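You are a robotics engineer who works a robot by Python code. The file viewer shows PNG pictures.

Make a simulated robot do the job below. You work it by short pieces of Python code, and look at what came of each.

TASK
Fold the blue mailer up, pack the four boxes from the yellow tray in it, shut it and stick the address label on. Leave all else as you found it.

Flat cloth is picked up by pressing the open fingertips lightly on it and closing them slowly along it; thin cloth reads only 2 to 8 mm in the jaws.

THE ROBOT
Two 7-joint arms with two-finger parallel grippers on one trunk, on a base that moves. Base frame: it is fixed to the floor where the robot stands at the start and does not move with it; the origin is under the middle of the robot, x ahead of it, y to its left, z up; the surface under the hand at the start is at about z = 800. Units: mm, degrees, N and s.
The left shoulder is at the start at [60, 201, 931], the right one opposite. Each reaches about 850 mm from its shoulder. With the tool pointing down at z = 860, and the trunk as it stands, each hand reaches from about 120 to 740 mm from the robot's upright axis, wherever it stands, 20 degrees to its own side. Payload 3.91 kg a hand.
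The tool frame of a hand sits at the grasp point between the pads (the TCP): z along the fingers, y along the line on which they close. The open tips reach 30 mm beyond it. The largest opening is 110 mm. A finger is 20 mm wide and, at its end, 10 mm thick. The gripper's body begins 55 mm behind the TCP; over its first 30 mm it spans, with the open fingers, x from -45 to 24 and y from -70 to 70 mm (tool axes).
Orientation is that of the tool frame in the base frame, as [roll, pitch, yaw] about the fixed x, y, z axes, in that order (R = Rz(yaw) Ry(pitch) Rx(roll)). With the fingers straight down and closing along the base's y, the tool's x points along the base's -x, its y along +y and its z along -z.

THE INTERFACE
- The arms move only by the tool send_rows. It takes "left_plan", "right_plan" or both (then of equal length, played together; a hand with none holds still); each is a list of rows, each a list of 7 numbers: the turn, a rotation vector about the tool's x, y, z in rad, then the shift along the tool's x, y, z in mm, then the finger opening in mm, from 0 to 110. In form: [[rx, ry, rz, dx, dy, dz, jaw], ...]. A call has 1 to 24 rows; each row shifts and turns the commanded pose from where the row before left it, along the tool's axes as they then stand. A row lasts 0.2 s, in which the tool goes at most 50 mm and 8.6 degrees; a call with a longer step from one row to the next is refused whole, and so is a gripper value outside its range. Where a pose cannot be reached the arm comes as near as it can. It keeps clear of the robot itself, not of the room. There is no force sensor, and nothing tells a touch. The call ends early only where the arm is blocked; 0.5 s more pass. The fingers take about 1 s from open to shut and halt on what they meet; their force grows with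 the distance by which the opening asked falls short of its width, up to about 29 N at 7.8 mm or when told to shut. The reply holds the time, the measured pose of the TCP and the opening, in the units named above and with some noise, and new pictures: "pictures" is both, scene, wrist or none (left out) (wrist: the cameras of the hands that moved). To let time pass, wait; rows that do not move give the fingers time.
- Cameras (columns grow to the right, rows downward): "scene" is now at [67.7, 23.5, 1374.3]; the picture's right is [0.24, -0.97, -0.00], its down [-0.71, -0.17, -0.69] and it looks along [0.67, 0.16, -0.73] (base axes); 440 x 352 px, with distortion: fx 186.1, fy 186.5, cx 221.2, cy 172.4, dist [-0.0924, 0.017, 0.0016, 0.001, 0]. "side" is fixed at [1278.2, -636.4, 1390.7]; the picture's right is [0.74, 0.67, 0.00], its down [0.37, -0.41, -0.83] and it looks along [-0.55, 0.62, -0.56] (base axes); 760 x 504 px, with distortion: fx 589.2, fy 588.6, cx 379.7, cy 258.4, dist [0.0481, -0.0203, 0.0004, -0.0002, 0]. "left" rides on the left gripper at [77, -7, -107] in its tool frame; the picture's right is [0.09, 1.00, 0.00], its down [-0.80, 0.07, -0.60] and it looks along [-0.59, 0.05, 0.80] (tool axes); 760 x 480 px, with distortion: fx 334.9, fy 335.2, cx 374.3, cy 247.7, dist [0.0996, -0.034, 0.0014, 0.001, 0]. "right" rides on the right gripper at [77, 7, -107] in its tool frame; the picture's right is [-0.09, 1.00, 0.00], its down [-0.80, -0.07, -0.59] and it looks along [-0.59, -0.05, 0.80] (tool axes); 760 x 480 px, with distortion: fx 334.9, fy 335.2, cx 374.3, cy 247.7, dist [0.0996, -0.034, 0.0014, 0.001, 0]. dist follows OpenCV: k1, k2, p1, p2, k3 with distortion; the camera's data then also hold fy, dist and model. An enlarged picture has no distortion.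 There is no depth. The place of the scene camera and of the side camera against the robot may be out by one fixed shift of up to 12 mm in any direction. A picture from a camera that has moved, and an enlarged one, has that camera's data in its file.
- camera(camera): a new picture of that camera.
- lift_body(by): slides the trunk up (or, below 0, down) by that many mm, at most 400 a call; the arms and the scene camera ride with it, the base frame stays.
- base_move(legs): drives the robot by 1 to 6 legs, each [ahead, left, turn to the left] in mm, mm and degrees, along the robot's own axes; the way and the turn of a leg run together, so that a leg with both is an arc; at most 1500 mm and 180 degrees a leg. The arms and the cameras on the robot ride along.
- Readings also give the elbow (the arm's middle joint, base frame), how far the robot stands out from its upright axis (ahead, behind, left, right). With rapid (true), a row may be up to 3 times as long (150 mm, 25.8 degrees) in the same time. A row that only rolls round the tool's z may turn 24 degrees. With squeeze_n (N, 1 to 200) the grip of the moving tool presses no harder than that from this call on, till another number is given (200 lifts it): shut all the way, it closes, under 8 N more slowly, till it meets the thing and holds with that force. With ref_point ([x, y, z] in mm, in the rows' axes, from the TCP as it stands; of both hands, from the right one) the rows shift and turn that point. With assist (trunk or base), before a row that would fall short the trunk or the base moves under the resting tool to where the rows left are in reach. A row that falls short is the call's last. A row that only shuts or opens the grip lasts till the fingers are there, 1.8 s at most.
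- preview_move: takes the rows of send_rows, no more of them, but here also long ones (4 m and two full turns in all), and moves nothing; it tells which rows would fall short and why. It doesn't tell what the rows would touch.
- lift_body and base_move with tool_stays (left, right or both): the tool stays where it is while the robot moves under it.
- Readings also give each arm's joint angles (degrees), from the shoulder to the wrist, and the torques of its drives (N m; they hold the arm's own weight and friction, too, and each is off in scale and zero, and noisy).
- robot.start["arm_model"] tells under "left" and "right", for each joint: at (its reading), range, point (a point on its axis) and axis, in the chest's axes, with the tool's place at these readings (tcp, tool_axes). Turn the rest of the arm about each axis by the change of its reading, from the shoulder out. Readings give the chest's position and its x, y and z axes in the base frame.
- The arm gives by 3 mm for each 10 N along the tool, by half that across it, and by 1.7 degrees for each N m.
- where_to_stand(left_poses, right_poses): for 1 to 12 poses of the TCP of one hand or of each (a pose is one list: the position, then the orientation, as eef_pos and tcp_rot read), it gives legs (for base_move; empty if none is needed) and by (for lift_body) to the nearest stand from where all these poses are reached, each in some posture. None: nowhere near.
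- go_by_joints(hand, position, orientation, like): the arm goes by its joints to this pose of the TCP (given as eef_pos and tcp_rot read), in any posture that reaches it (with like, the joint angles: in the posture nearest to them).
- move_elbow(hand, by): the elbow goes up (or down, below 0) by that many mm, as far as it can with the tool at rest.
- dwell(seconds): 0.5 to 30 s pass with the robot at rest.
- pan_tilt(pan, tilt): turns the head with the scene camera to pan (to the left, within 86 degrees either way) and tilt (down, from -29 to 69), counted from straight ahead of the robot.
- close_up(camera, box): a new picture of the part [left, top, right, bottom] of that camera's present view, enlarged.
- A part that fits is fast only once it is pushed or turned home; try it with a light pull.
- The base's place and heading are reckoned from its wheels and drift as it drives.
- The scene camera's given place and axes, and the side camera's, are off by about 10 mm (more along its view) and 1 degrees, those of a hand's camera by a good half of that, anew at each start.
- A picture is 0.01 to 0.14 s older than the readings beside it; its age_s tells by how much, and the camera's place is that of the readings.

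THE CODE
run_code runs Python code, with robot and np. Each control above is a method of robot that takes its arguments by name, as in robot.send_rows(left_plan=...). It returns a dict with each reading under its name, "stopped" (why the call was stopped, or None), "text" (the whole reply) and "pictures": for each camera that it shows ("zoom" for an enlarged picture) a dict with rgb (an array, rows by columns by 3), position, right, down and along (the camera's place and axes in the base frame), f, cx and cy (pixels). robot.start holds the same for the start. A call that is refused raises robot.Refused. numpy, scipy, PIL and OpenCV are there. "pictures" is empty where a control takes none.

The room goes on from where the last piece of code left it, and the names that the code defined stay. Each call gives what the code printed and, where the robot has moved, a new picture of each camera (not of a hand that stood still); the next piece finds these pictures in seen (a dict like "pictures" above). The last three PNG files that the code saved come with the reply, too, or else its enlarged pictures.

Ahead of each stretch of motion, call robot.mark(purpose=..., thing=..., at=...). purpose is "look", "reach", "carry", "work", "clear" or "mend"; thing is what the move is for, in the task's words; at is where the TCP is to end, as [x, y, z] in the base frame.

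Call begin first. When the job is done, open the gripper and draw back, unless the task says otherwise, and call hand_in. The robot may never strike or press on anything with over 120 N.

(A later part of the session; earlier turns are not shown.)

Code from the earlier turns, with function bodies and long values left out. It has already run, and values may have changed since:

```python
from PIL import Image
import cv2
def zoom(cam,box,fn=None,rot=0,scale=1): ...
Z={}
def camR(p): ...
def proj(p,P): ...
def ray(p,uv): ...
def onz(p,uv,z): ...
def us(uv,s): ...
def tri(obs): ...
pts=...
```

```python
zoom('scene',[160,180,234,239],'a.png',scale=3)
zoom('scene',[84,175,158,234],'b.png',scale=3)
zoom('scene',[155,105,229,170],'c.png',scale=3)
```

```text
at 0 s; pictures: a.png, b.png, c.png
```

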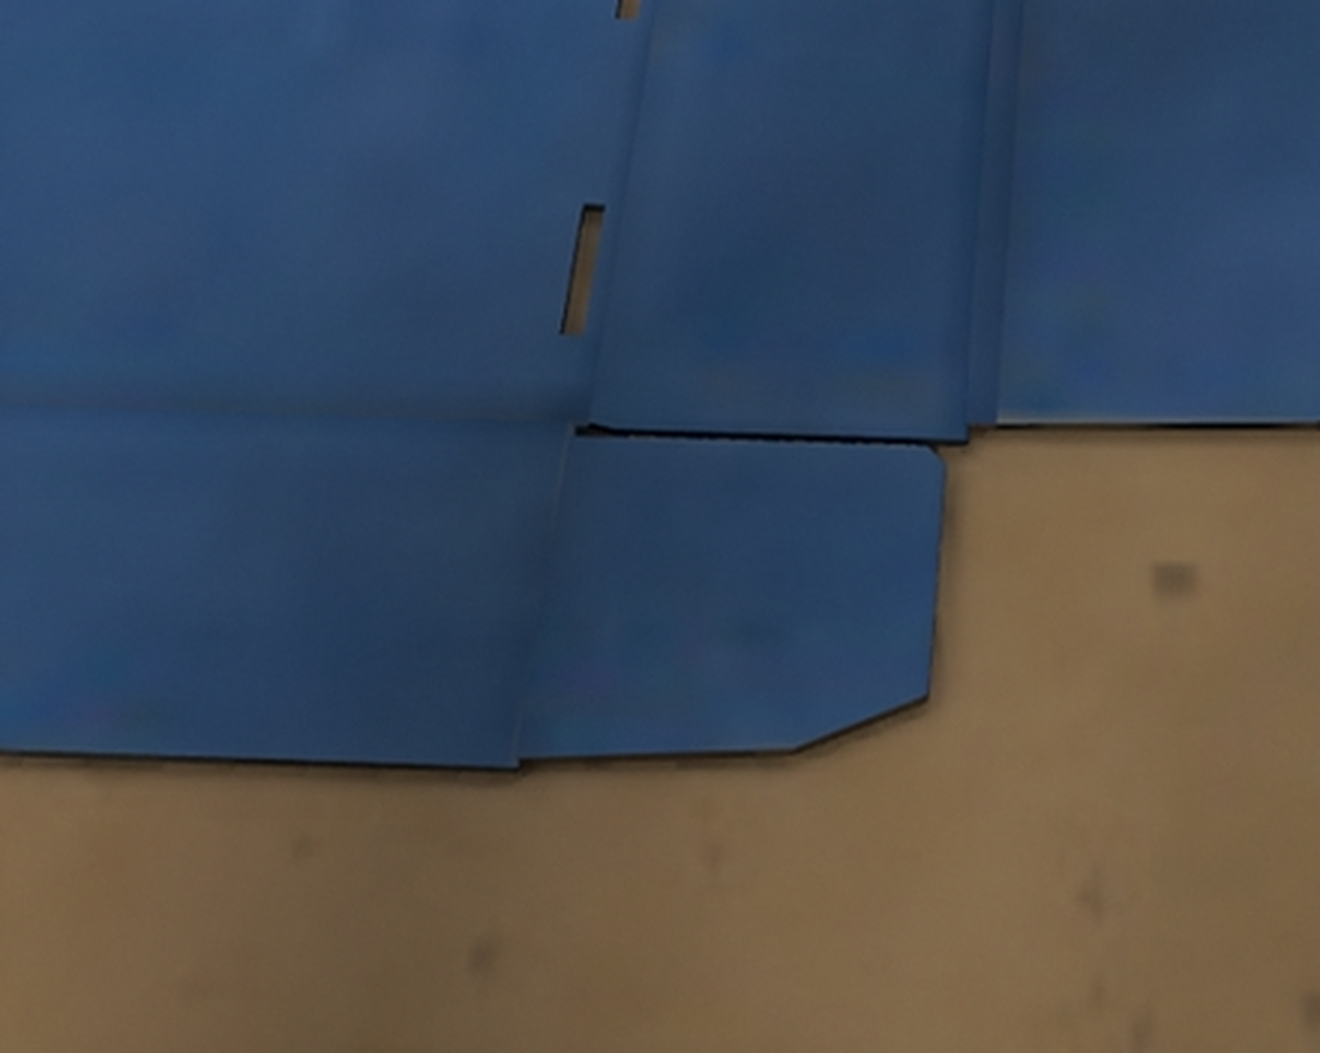

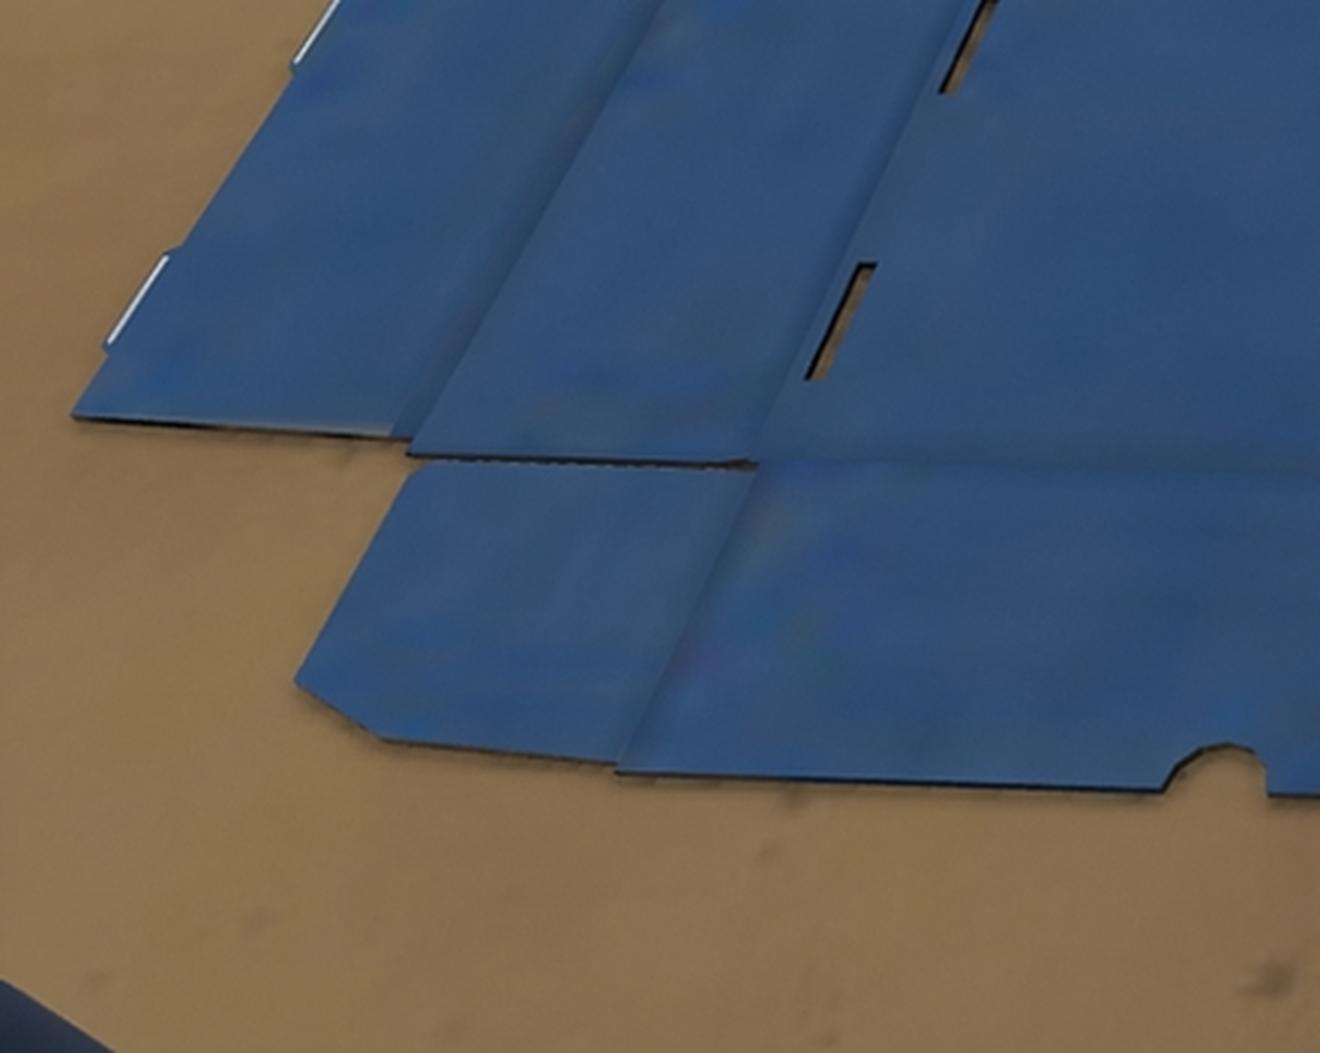

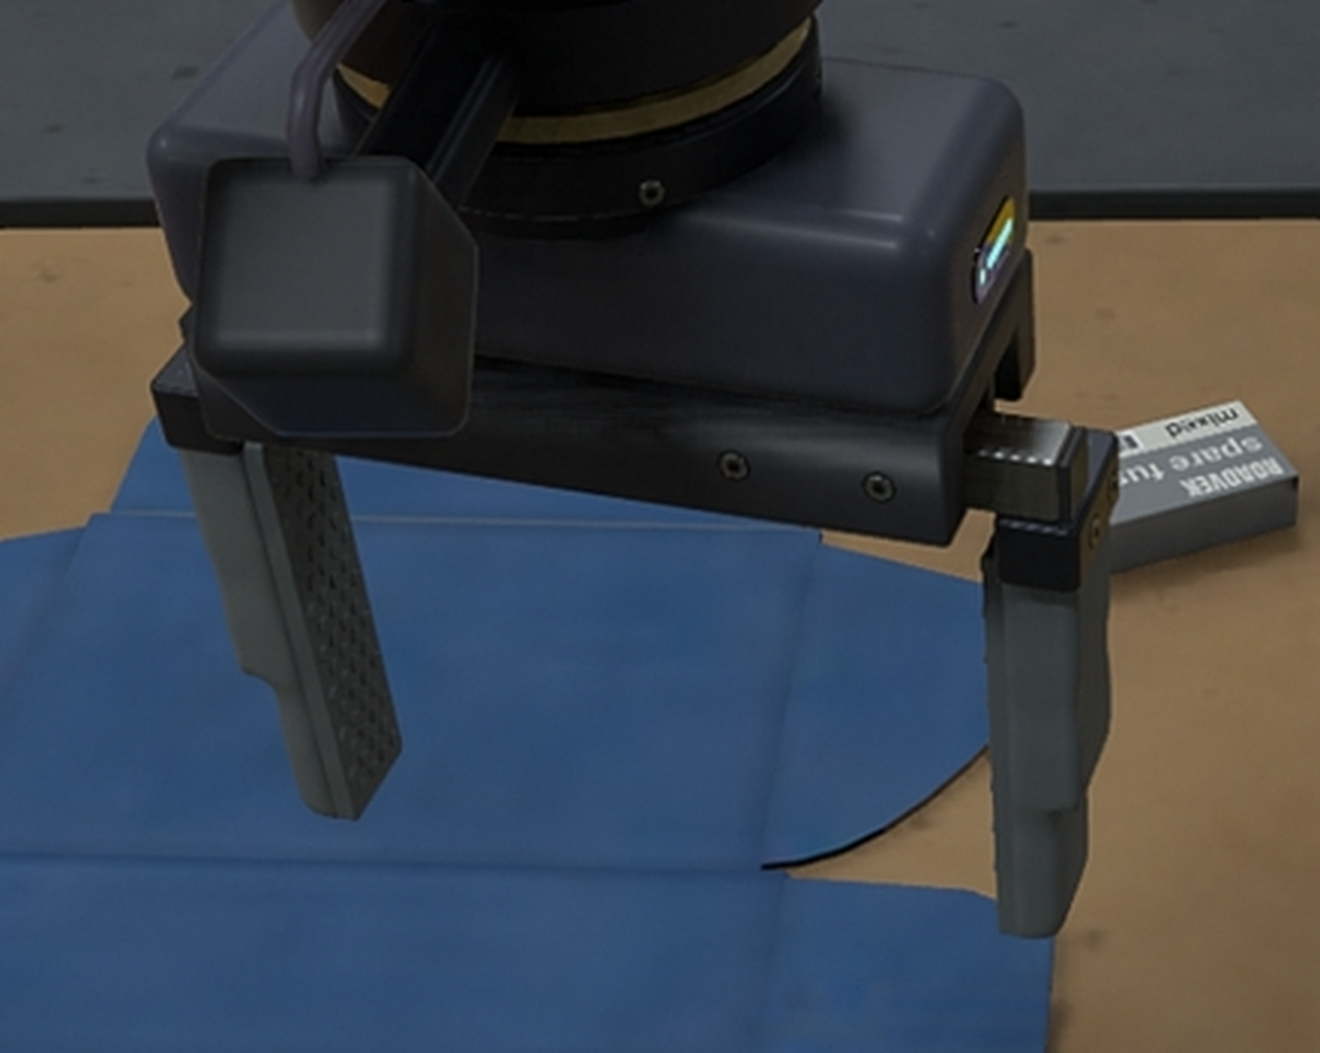

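```python
def rectify(p,z,x0,x1,y0,y1,s=1.0,ang=0,org=(0,0),grid=50):
    # picture: up=+x', left=+y'
    H=int((x1-x0)*s);W=int((y1-y0)*s)
    xs=x1-(np.arange(H)+0.5)/s; ys=y1-(np.arange(W)+0.5)/s
    X,Y=np.meshgrid(xs,ys,indexing='ij')
    c,sn=np.cos(np.radians(ang)),np.sin(np.radians(ang))
    P=np.c_[org[0]+c*X.ravel()-sn*Y.ravel(),org[1]+sn*X.ravel()+c*Y.ravel(),np.full(X.size,z)]
    uv=proj(p,P).astype(np.float32)
    im=cv2.remap(p['rgb'],uv[:,0].reshape(H,W),uv[:,1].reshape(H,W),cv2.INTER_CUBIC)
    if grid:
        ov=im.copy()
        for x in np.arange(np.ceil(x0/grid)*grid,x1,grid):
            r=int((x1-x)*s); cv2.line(ov,(0,r),(W,r),(255,255,255),1); cv2.putText(im,str(int(x)),(2,r-2),0,0.4,(255,255,0),1);cv2.putText(ov,str(int(x)),(2,r-2),0,0.4,(255,255,0),1)
        for y in np.arange(np.ceil(y0/grid)*grid,y1,grid):
            r=int((y1-y)*s); cv2.line(ov,(r,0),(r,H),(255,255,255),1); cv2.putText(im,str(int(y)),(r+2,12),0,0.4,(255,255,0),1);cv2.putText(ov,str(int(y)),(r+2,12),0,0.4,(255,255,0),1)
        im=cv2.addWeighted(im,0.7,ov,0.3,0)
    return im
S0=robot.start['pictures']
Image.fromarray(rectify(S0['side'],805,100,1100,-600,900,1,ang=12.5)).save('a.png')
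Image.fromarray(rectify(S0['scene'],805,100,1100,-600,900,1,ang=12.5)).save('b.png')
zoom('side',[280,240,570,504],'c.png',scale=2)
```

```text
at 0 s; pictures: a.png, b.png, c.png
```

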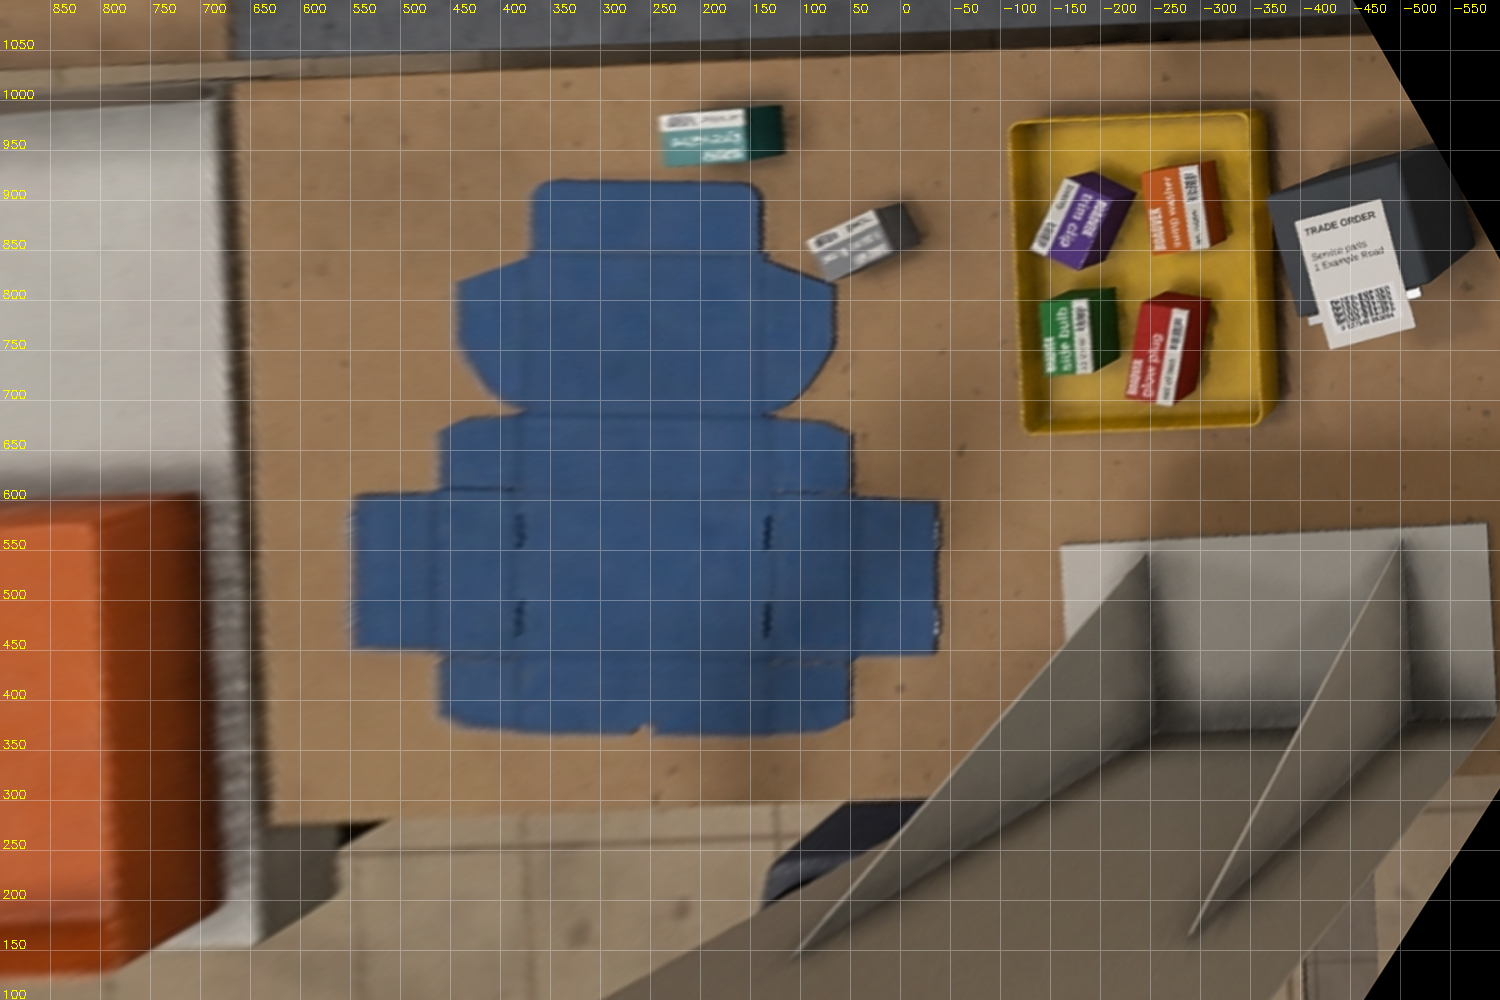

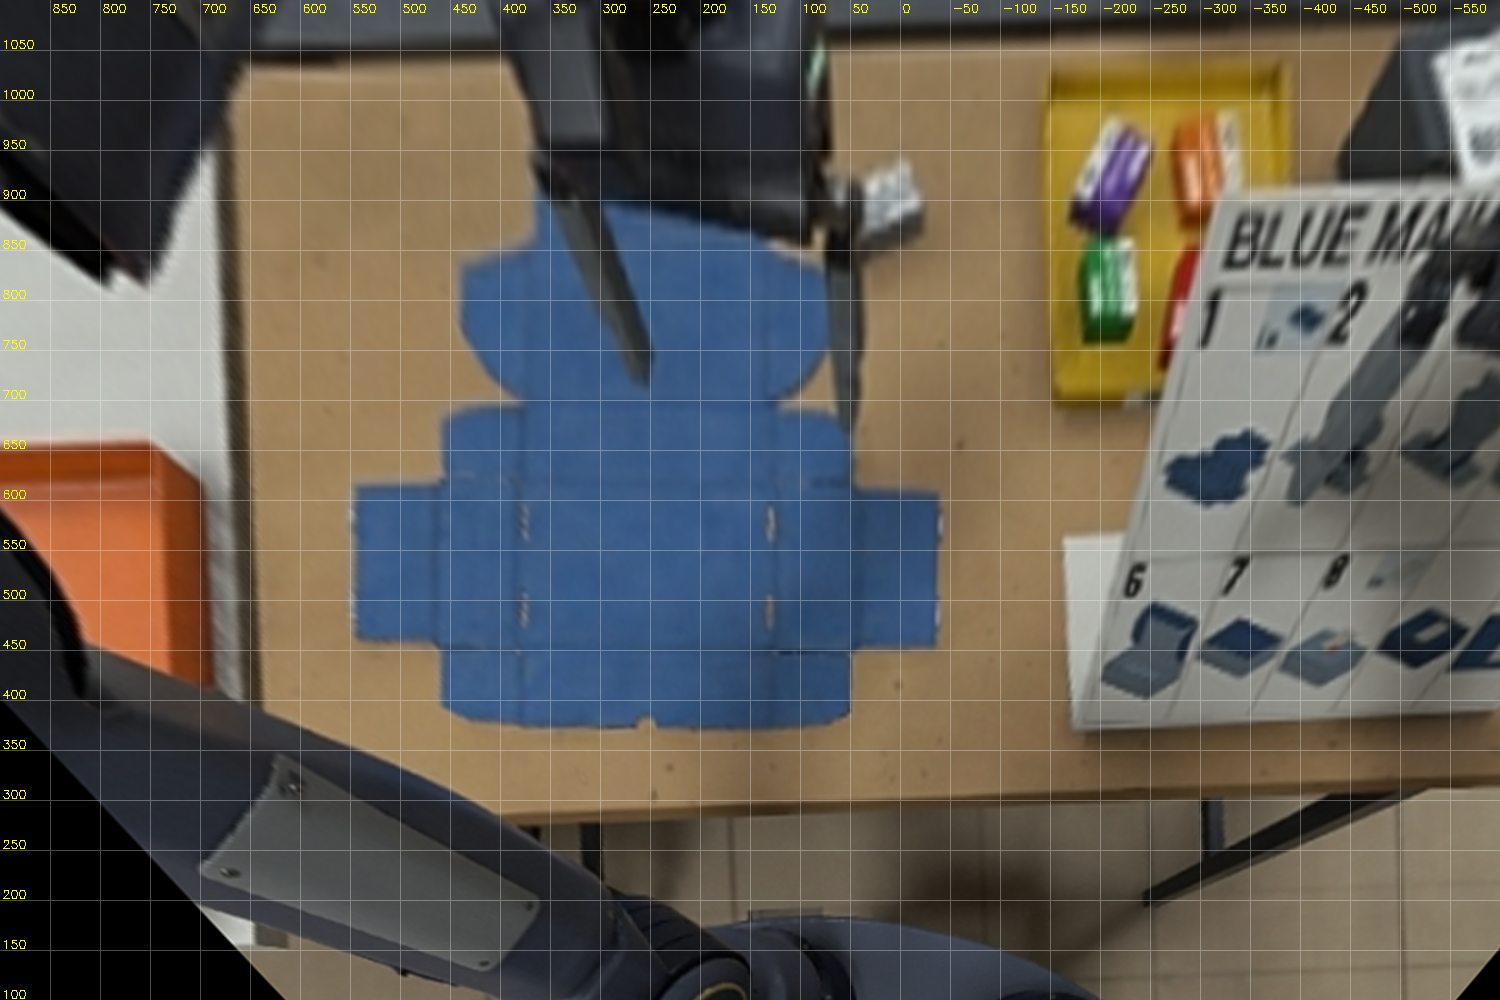

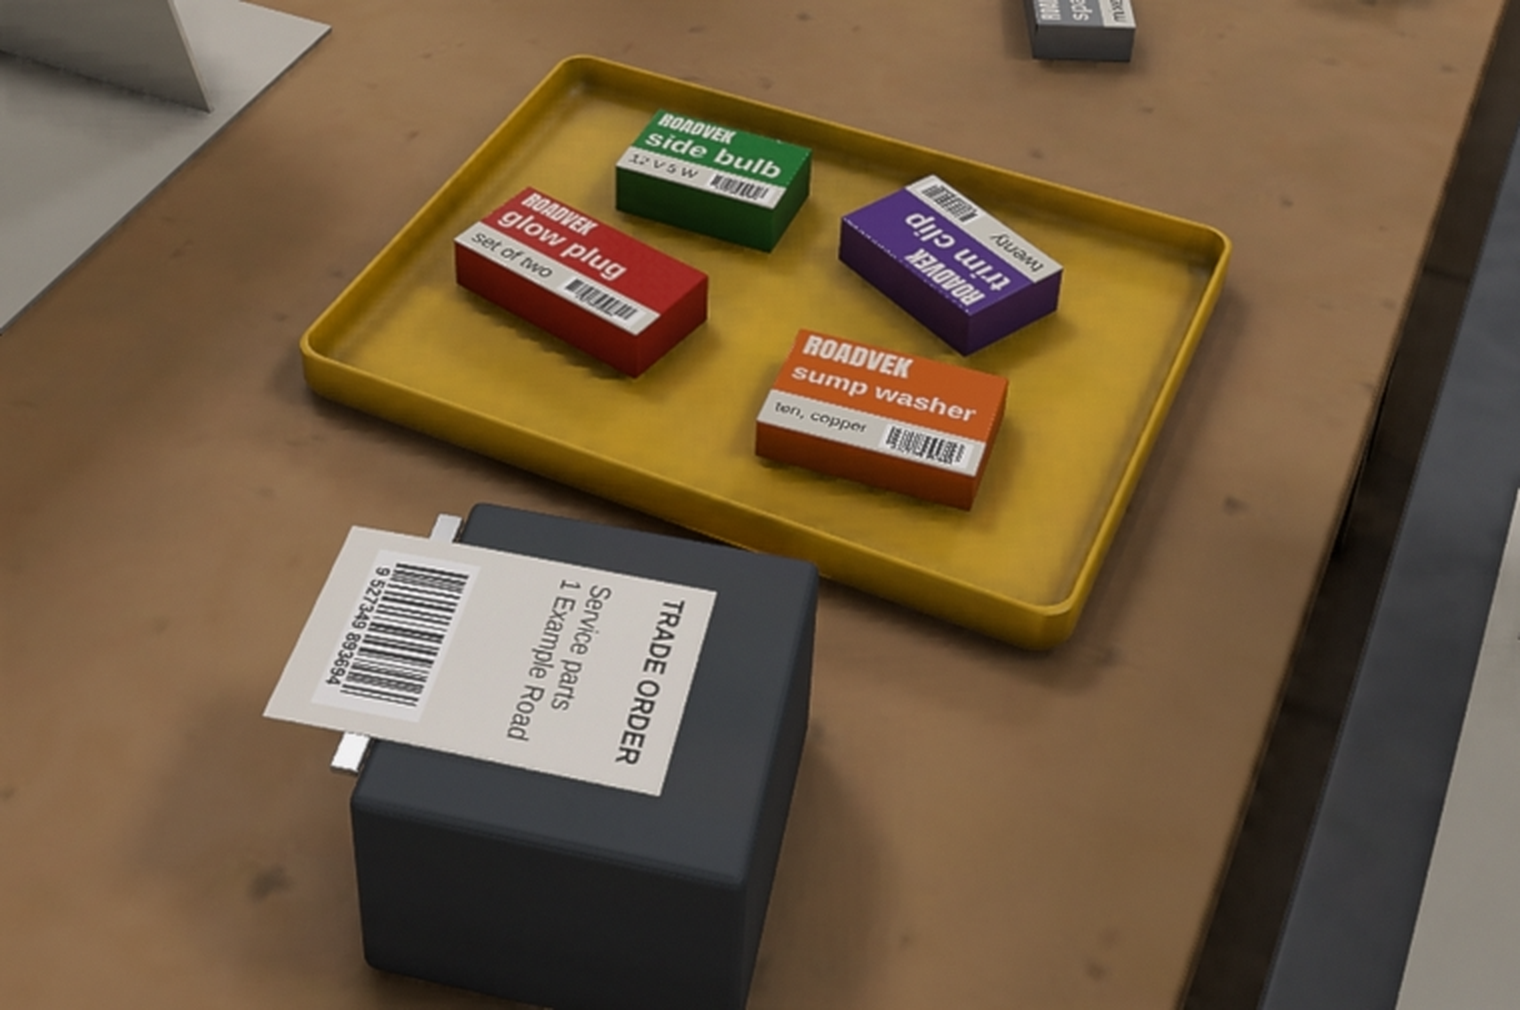

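```python
print([m for m in dir(robot) if not m.startswith('_')])
zoom('scene',[100,240,340,352],'a.png',scale=2)
zoom('side',[0,0,320,230],'b.png',scale=2)
r=robot.close_up(camera='scene',box=[335,185,405,235]); Image.fromarray(r['pictures']['zoom']['rgb']).resize((1320,1053),Image.LANCZOS).save('c.png')
print(robot.preview_move(left_plan=[[0,0,0,-100,100,200,50]])['text'])
```

```text
['Refused', 'start']
every row is in reach
at 0 s; pictures: scene, side, a.png, b.png, c.png
```

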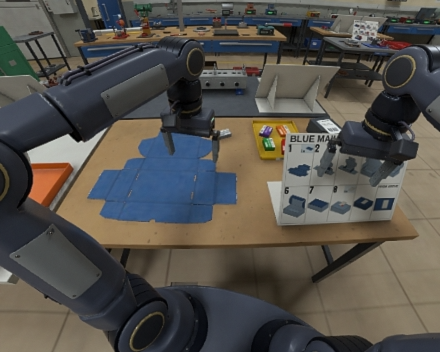

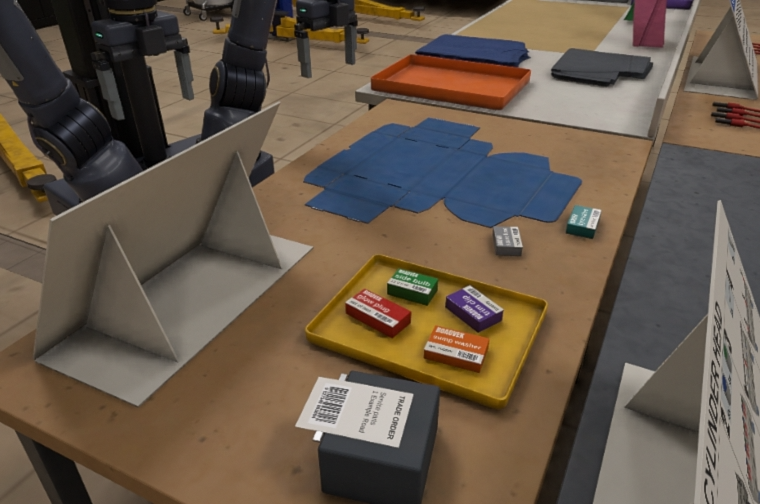

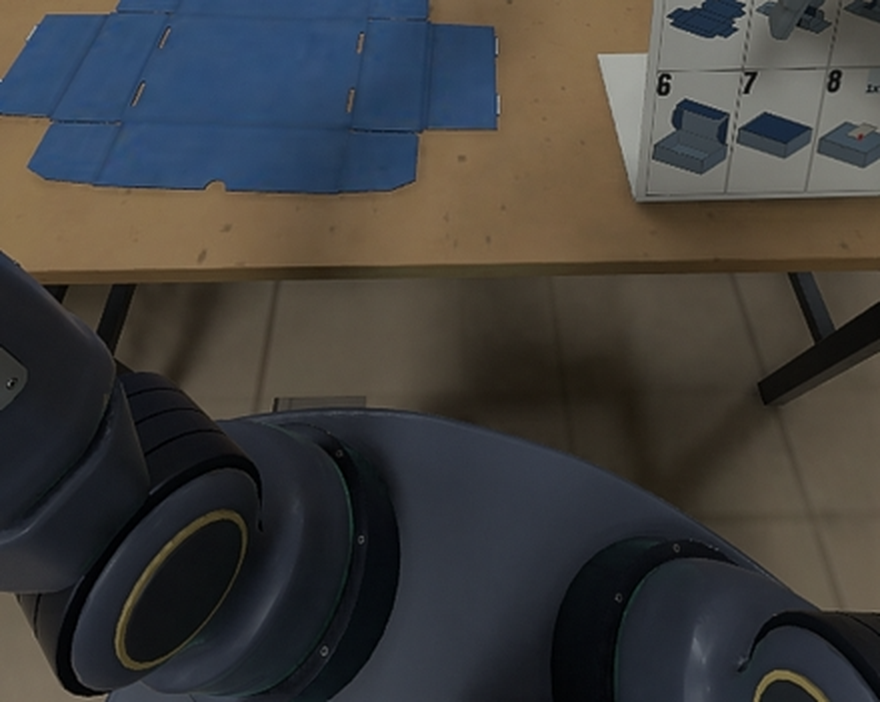

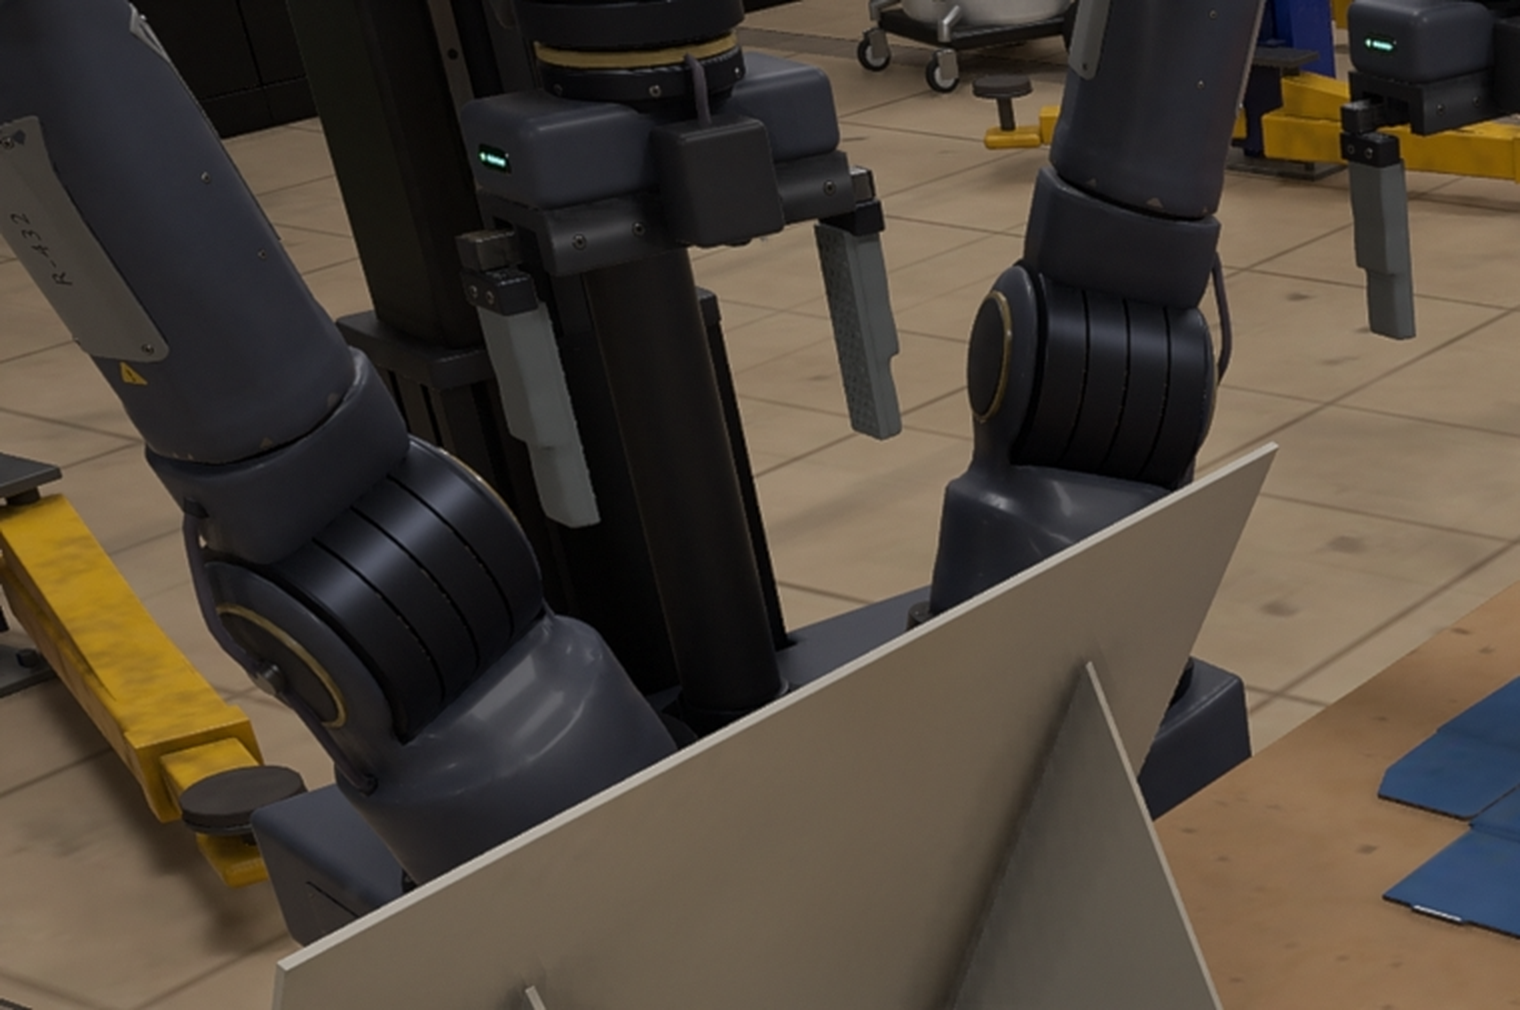

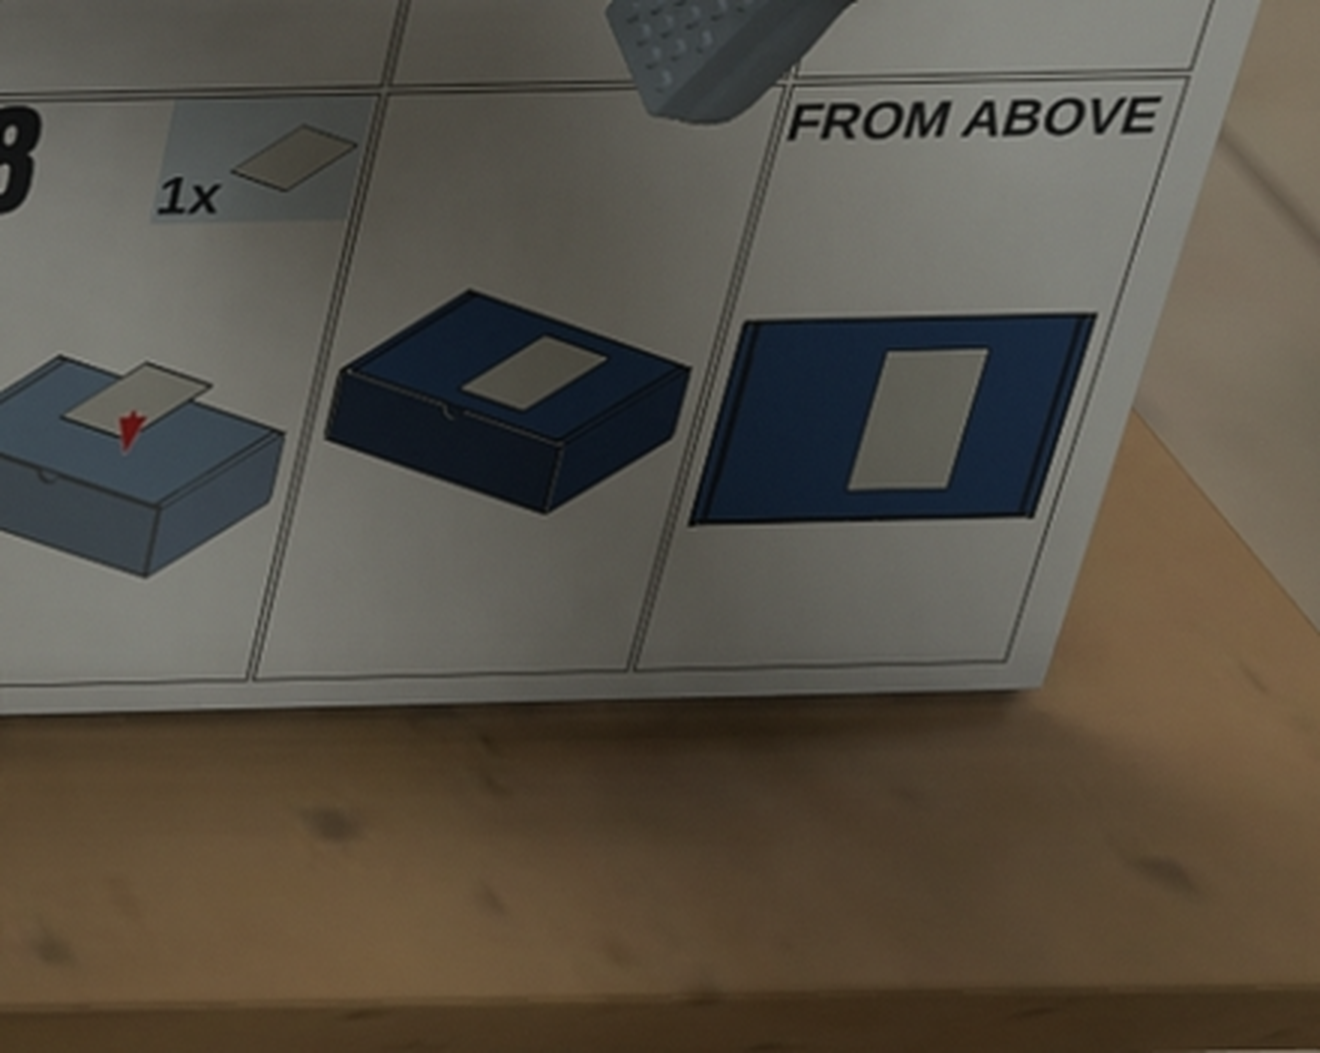

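```python
def toP(X,ang=12.0):
    X=np.atleast_2d(X); c,s=np.cos(np.radians(ang)),np.sin(np.radians(ang))
    return np.c_[c*X[:,0]+s*X[:,1],-s*X[:,0]+c*X[:,1],X[:,2]]
X,e=tri([(S0['side'],(278.5,101.5)),(S0['scene'],(286,133)),(S0['left'],(85,45))][:2]); print(toP(X),e)
print('right leg foot',toP(onz(S0['scene'],(312,282),0)))
print('rear legs',toP(onz(S0['scene'],[(328,265),(123,266)],0)))
print('chest',toP(onz(S0['scene'],[(190,283),(230,290),(270,302)],790),0))
print('table edge',toP(onz(S0['scene'],[(110,245),(250,243),(415,236)],802)))
for k in ['left','right']:
    print(k,toP(np.array(robot.start[k+'_eef_pos'])))
```

```text
[[ 514.1 -161.4 1072. ]] [np.float64(0.8054094772952348), np.float64(0.8054094772953088)]
right leg foot [[ 372.8 -593.2    0. ]]
rear legs [[ 483.3 -741.1    0. ]
 [ 431.4  721.6    0. ]]
chest [[165.1 138.8 790. ]
 [175.4  25.4 790. ]
 [170.9 -85.5 790. ]]
table edge [[ 281.1  372.4  802. ]
 [ 308.7  -73.9  802. ]
 [ 332.3 -650.8  802. ]]
left [[ 436.8   91.5 1070.2]]
right [[ 352.8 -272.9 1088.8]]
at 0 s; pictures: none, as the robot has not moved
```

```python
robot.mark(purpose='reach',thing='blue mailer',at=[370,525,1070])
r=robot.base_move(legs=[[40,254,12.2]])
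print(r['text'])
r=robot.pan_tilt(pan=0,tilt=52)
print(r['text'])
ST=r
```

```text
time: 2.1
left_eef_pos: [372.4, 510.9, 1069.2]
left_tcp_rot: [180.0, -0.1, -167.9]
left_gripper_width: 109.9
left_joint angles: [-19.1, 10.5, 3.1, 82.6, -19.1, 94.6, 22.0]
left_joint torques: [-3.01, -7.12, 1.95, -5.95, 0.04, 0.07, 0.04]
left_elbow: [65.4, 565.4, 1249.6]
right_eef_pos: [444.9, 144.6, 1088.4]
right_tcp_rot: [-180.0, -0.1, -168.0]
right_gripper_width: 109.9
right_joint angles: [-11.5, 9.3, 11.7, 80.1, -20.5, 98.5, 21.6]
right_joint torques: [-2.47, -6.37, 2.29, -6.34, 0.01, 0.07, 0.15]
right_elbow: [186.3, -25.8, 1247.9]
trunk travel left (down, up): [-375.0, 215.0]
robot x, y, heading: [11.6, 252.8, 12.0]
stands out: [457.0, 287.0, 370.0, 380.0]
chest position: [12.4, 250.6, 931.0]
chest axes: [[0.978, 0.2087, -0.0014], [-0.2087, 0.978, -0.0002], [0.0014, 0.0005, 1.0]]
head pan, tilt: [13.8, 46.6]
time: 3.3
left_eef_pos: [372.5, 510.4, 1069.3]
left_tcp_rot: [180.0, -0.1, -168.0]
left_gripper_width: 109.9
left_joint angles: [-19.1, 10.5, 3.1, 82.6, -19.1, 94.6, 22.0]
left_joint torques: [-3.15, -7.42, 1.99, -5.7, 0.01, 0.08, 0.04]
left_elbow: [65.4, 565.4, 1249.6]
right_eef_pos: [445.1, 144.1, 1089.2]
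right_tcp_rot: [-180.0, -0.1, -168.0]
right_gripper_width: 109.9
right_joint angles: [-11.5, 9.3, 11.7, 80.1, -20.5, 98.5, 21.5]
right_joint torques: [-2.35, -6.44, 2.36, -6.25, 0.0, 0.05, 0.18]
right_elbow: [186.3, -25.8, 1247.9]
trunk travel left (down, up): [-375.0, 215.0]
robot x, y, heading: [11.6, 252.6, 12.0]
stands out: [457.0, 287.0, 370.0, 380.0]
chest position: [12.5, 250.2, 931.0]
chest axes: [[0.978, 0.2084, -0.0014], [-0.2084, 0.978, 0.0], [0.0014, 0.0003, 1.0]]
head pan, tilt: [0.0, 52.1]
at 3 s; pictures: scene, right, left, side
```

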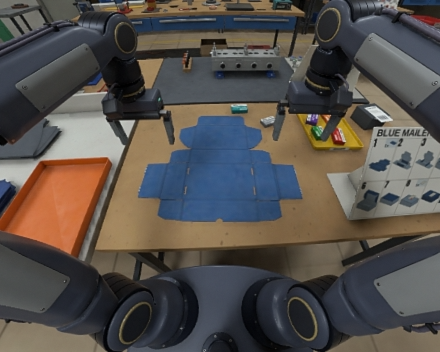

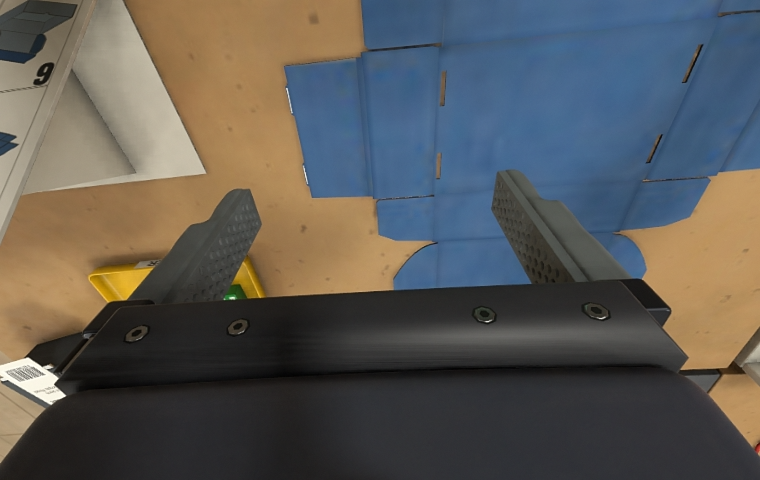

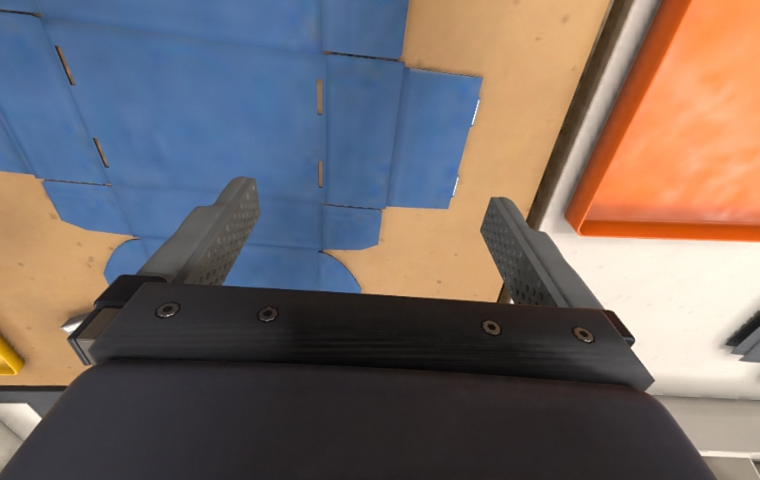

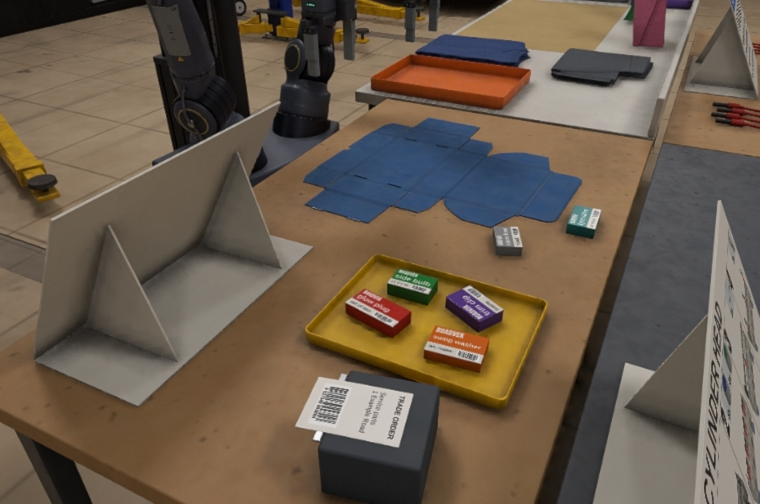

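```python
C1={k:v for k,v in seen.items()}
C1['z_right']=zoom('right',[270,0,760,300],'a.png',scale=2)
C1['z_left']=zoom('left',[0,0,490,300],'b.png',scale=2)
C1['z_scene']=zoom('scene',[130,100,310,235],'c.png',scale=3.5)
ST1=ST
```

```text
at 3 s; pictures: a.png, b.png, c.png
```

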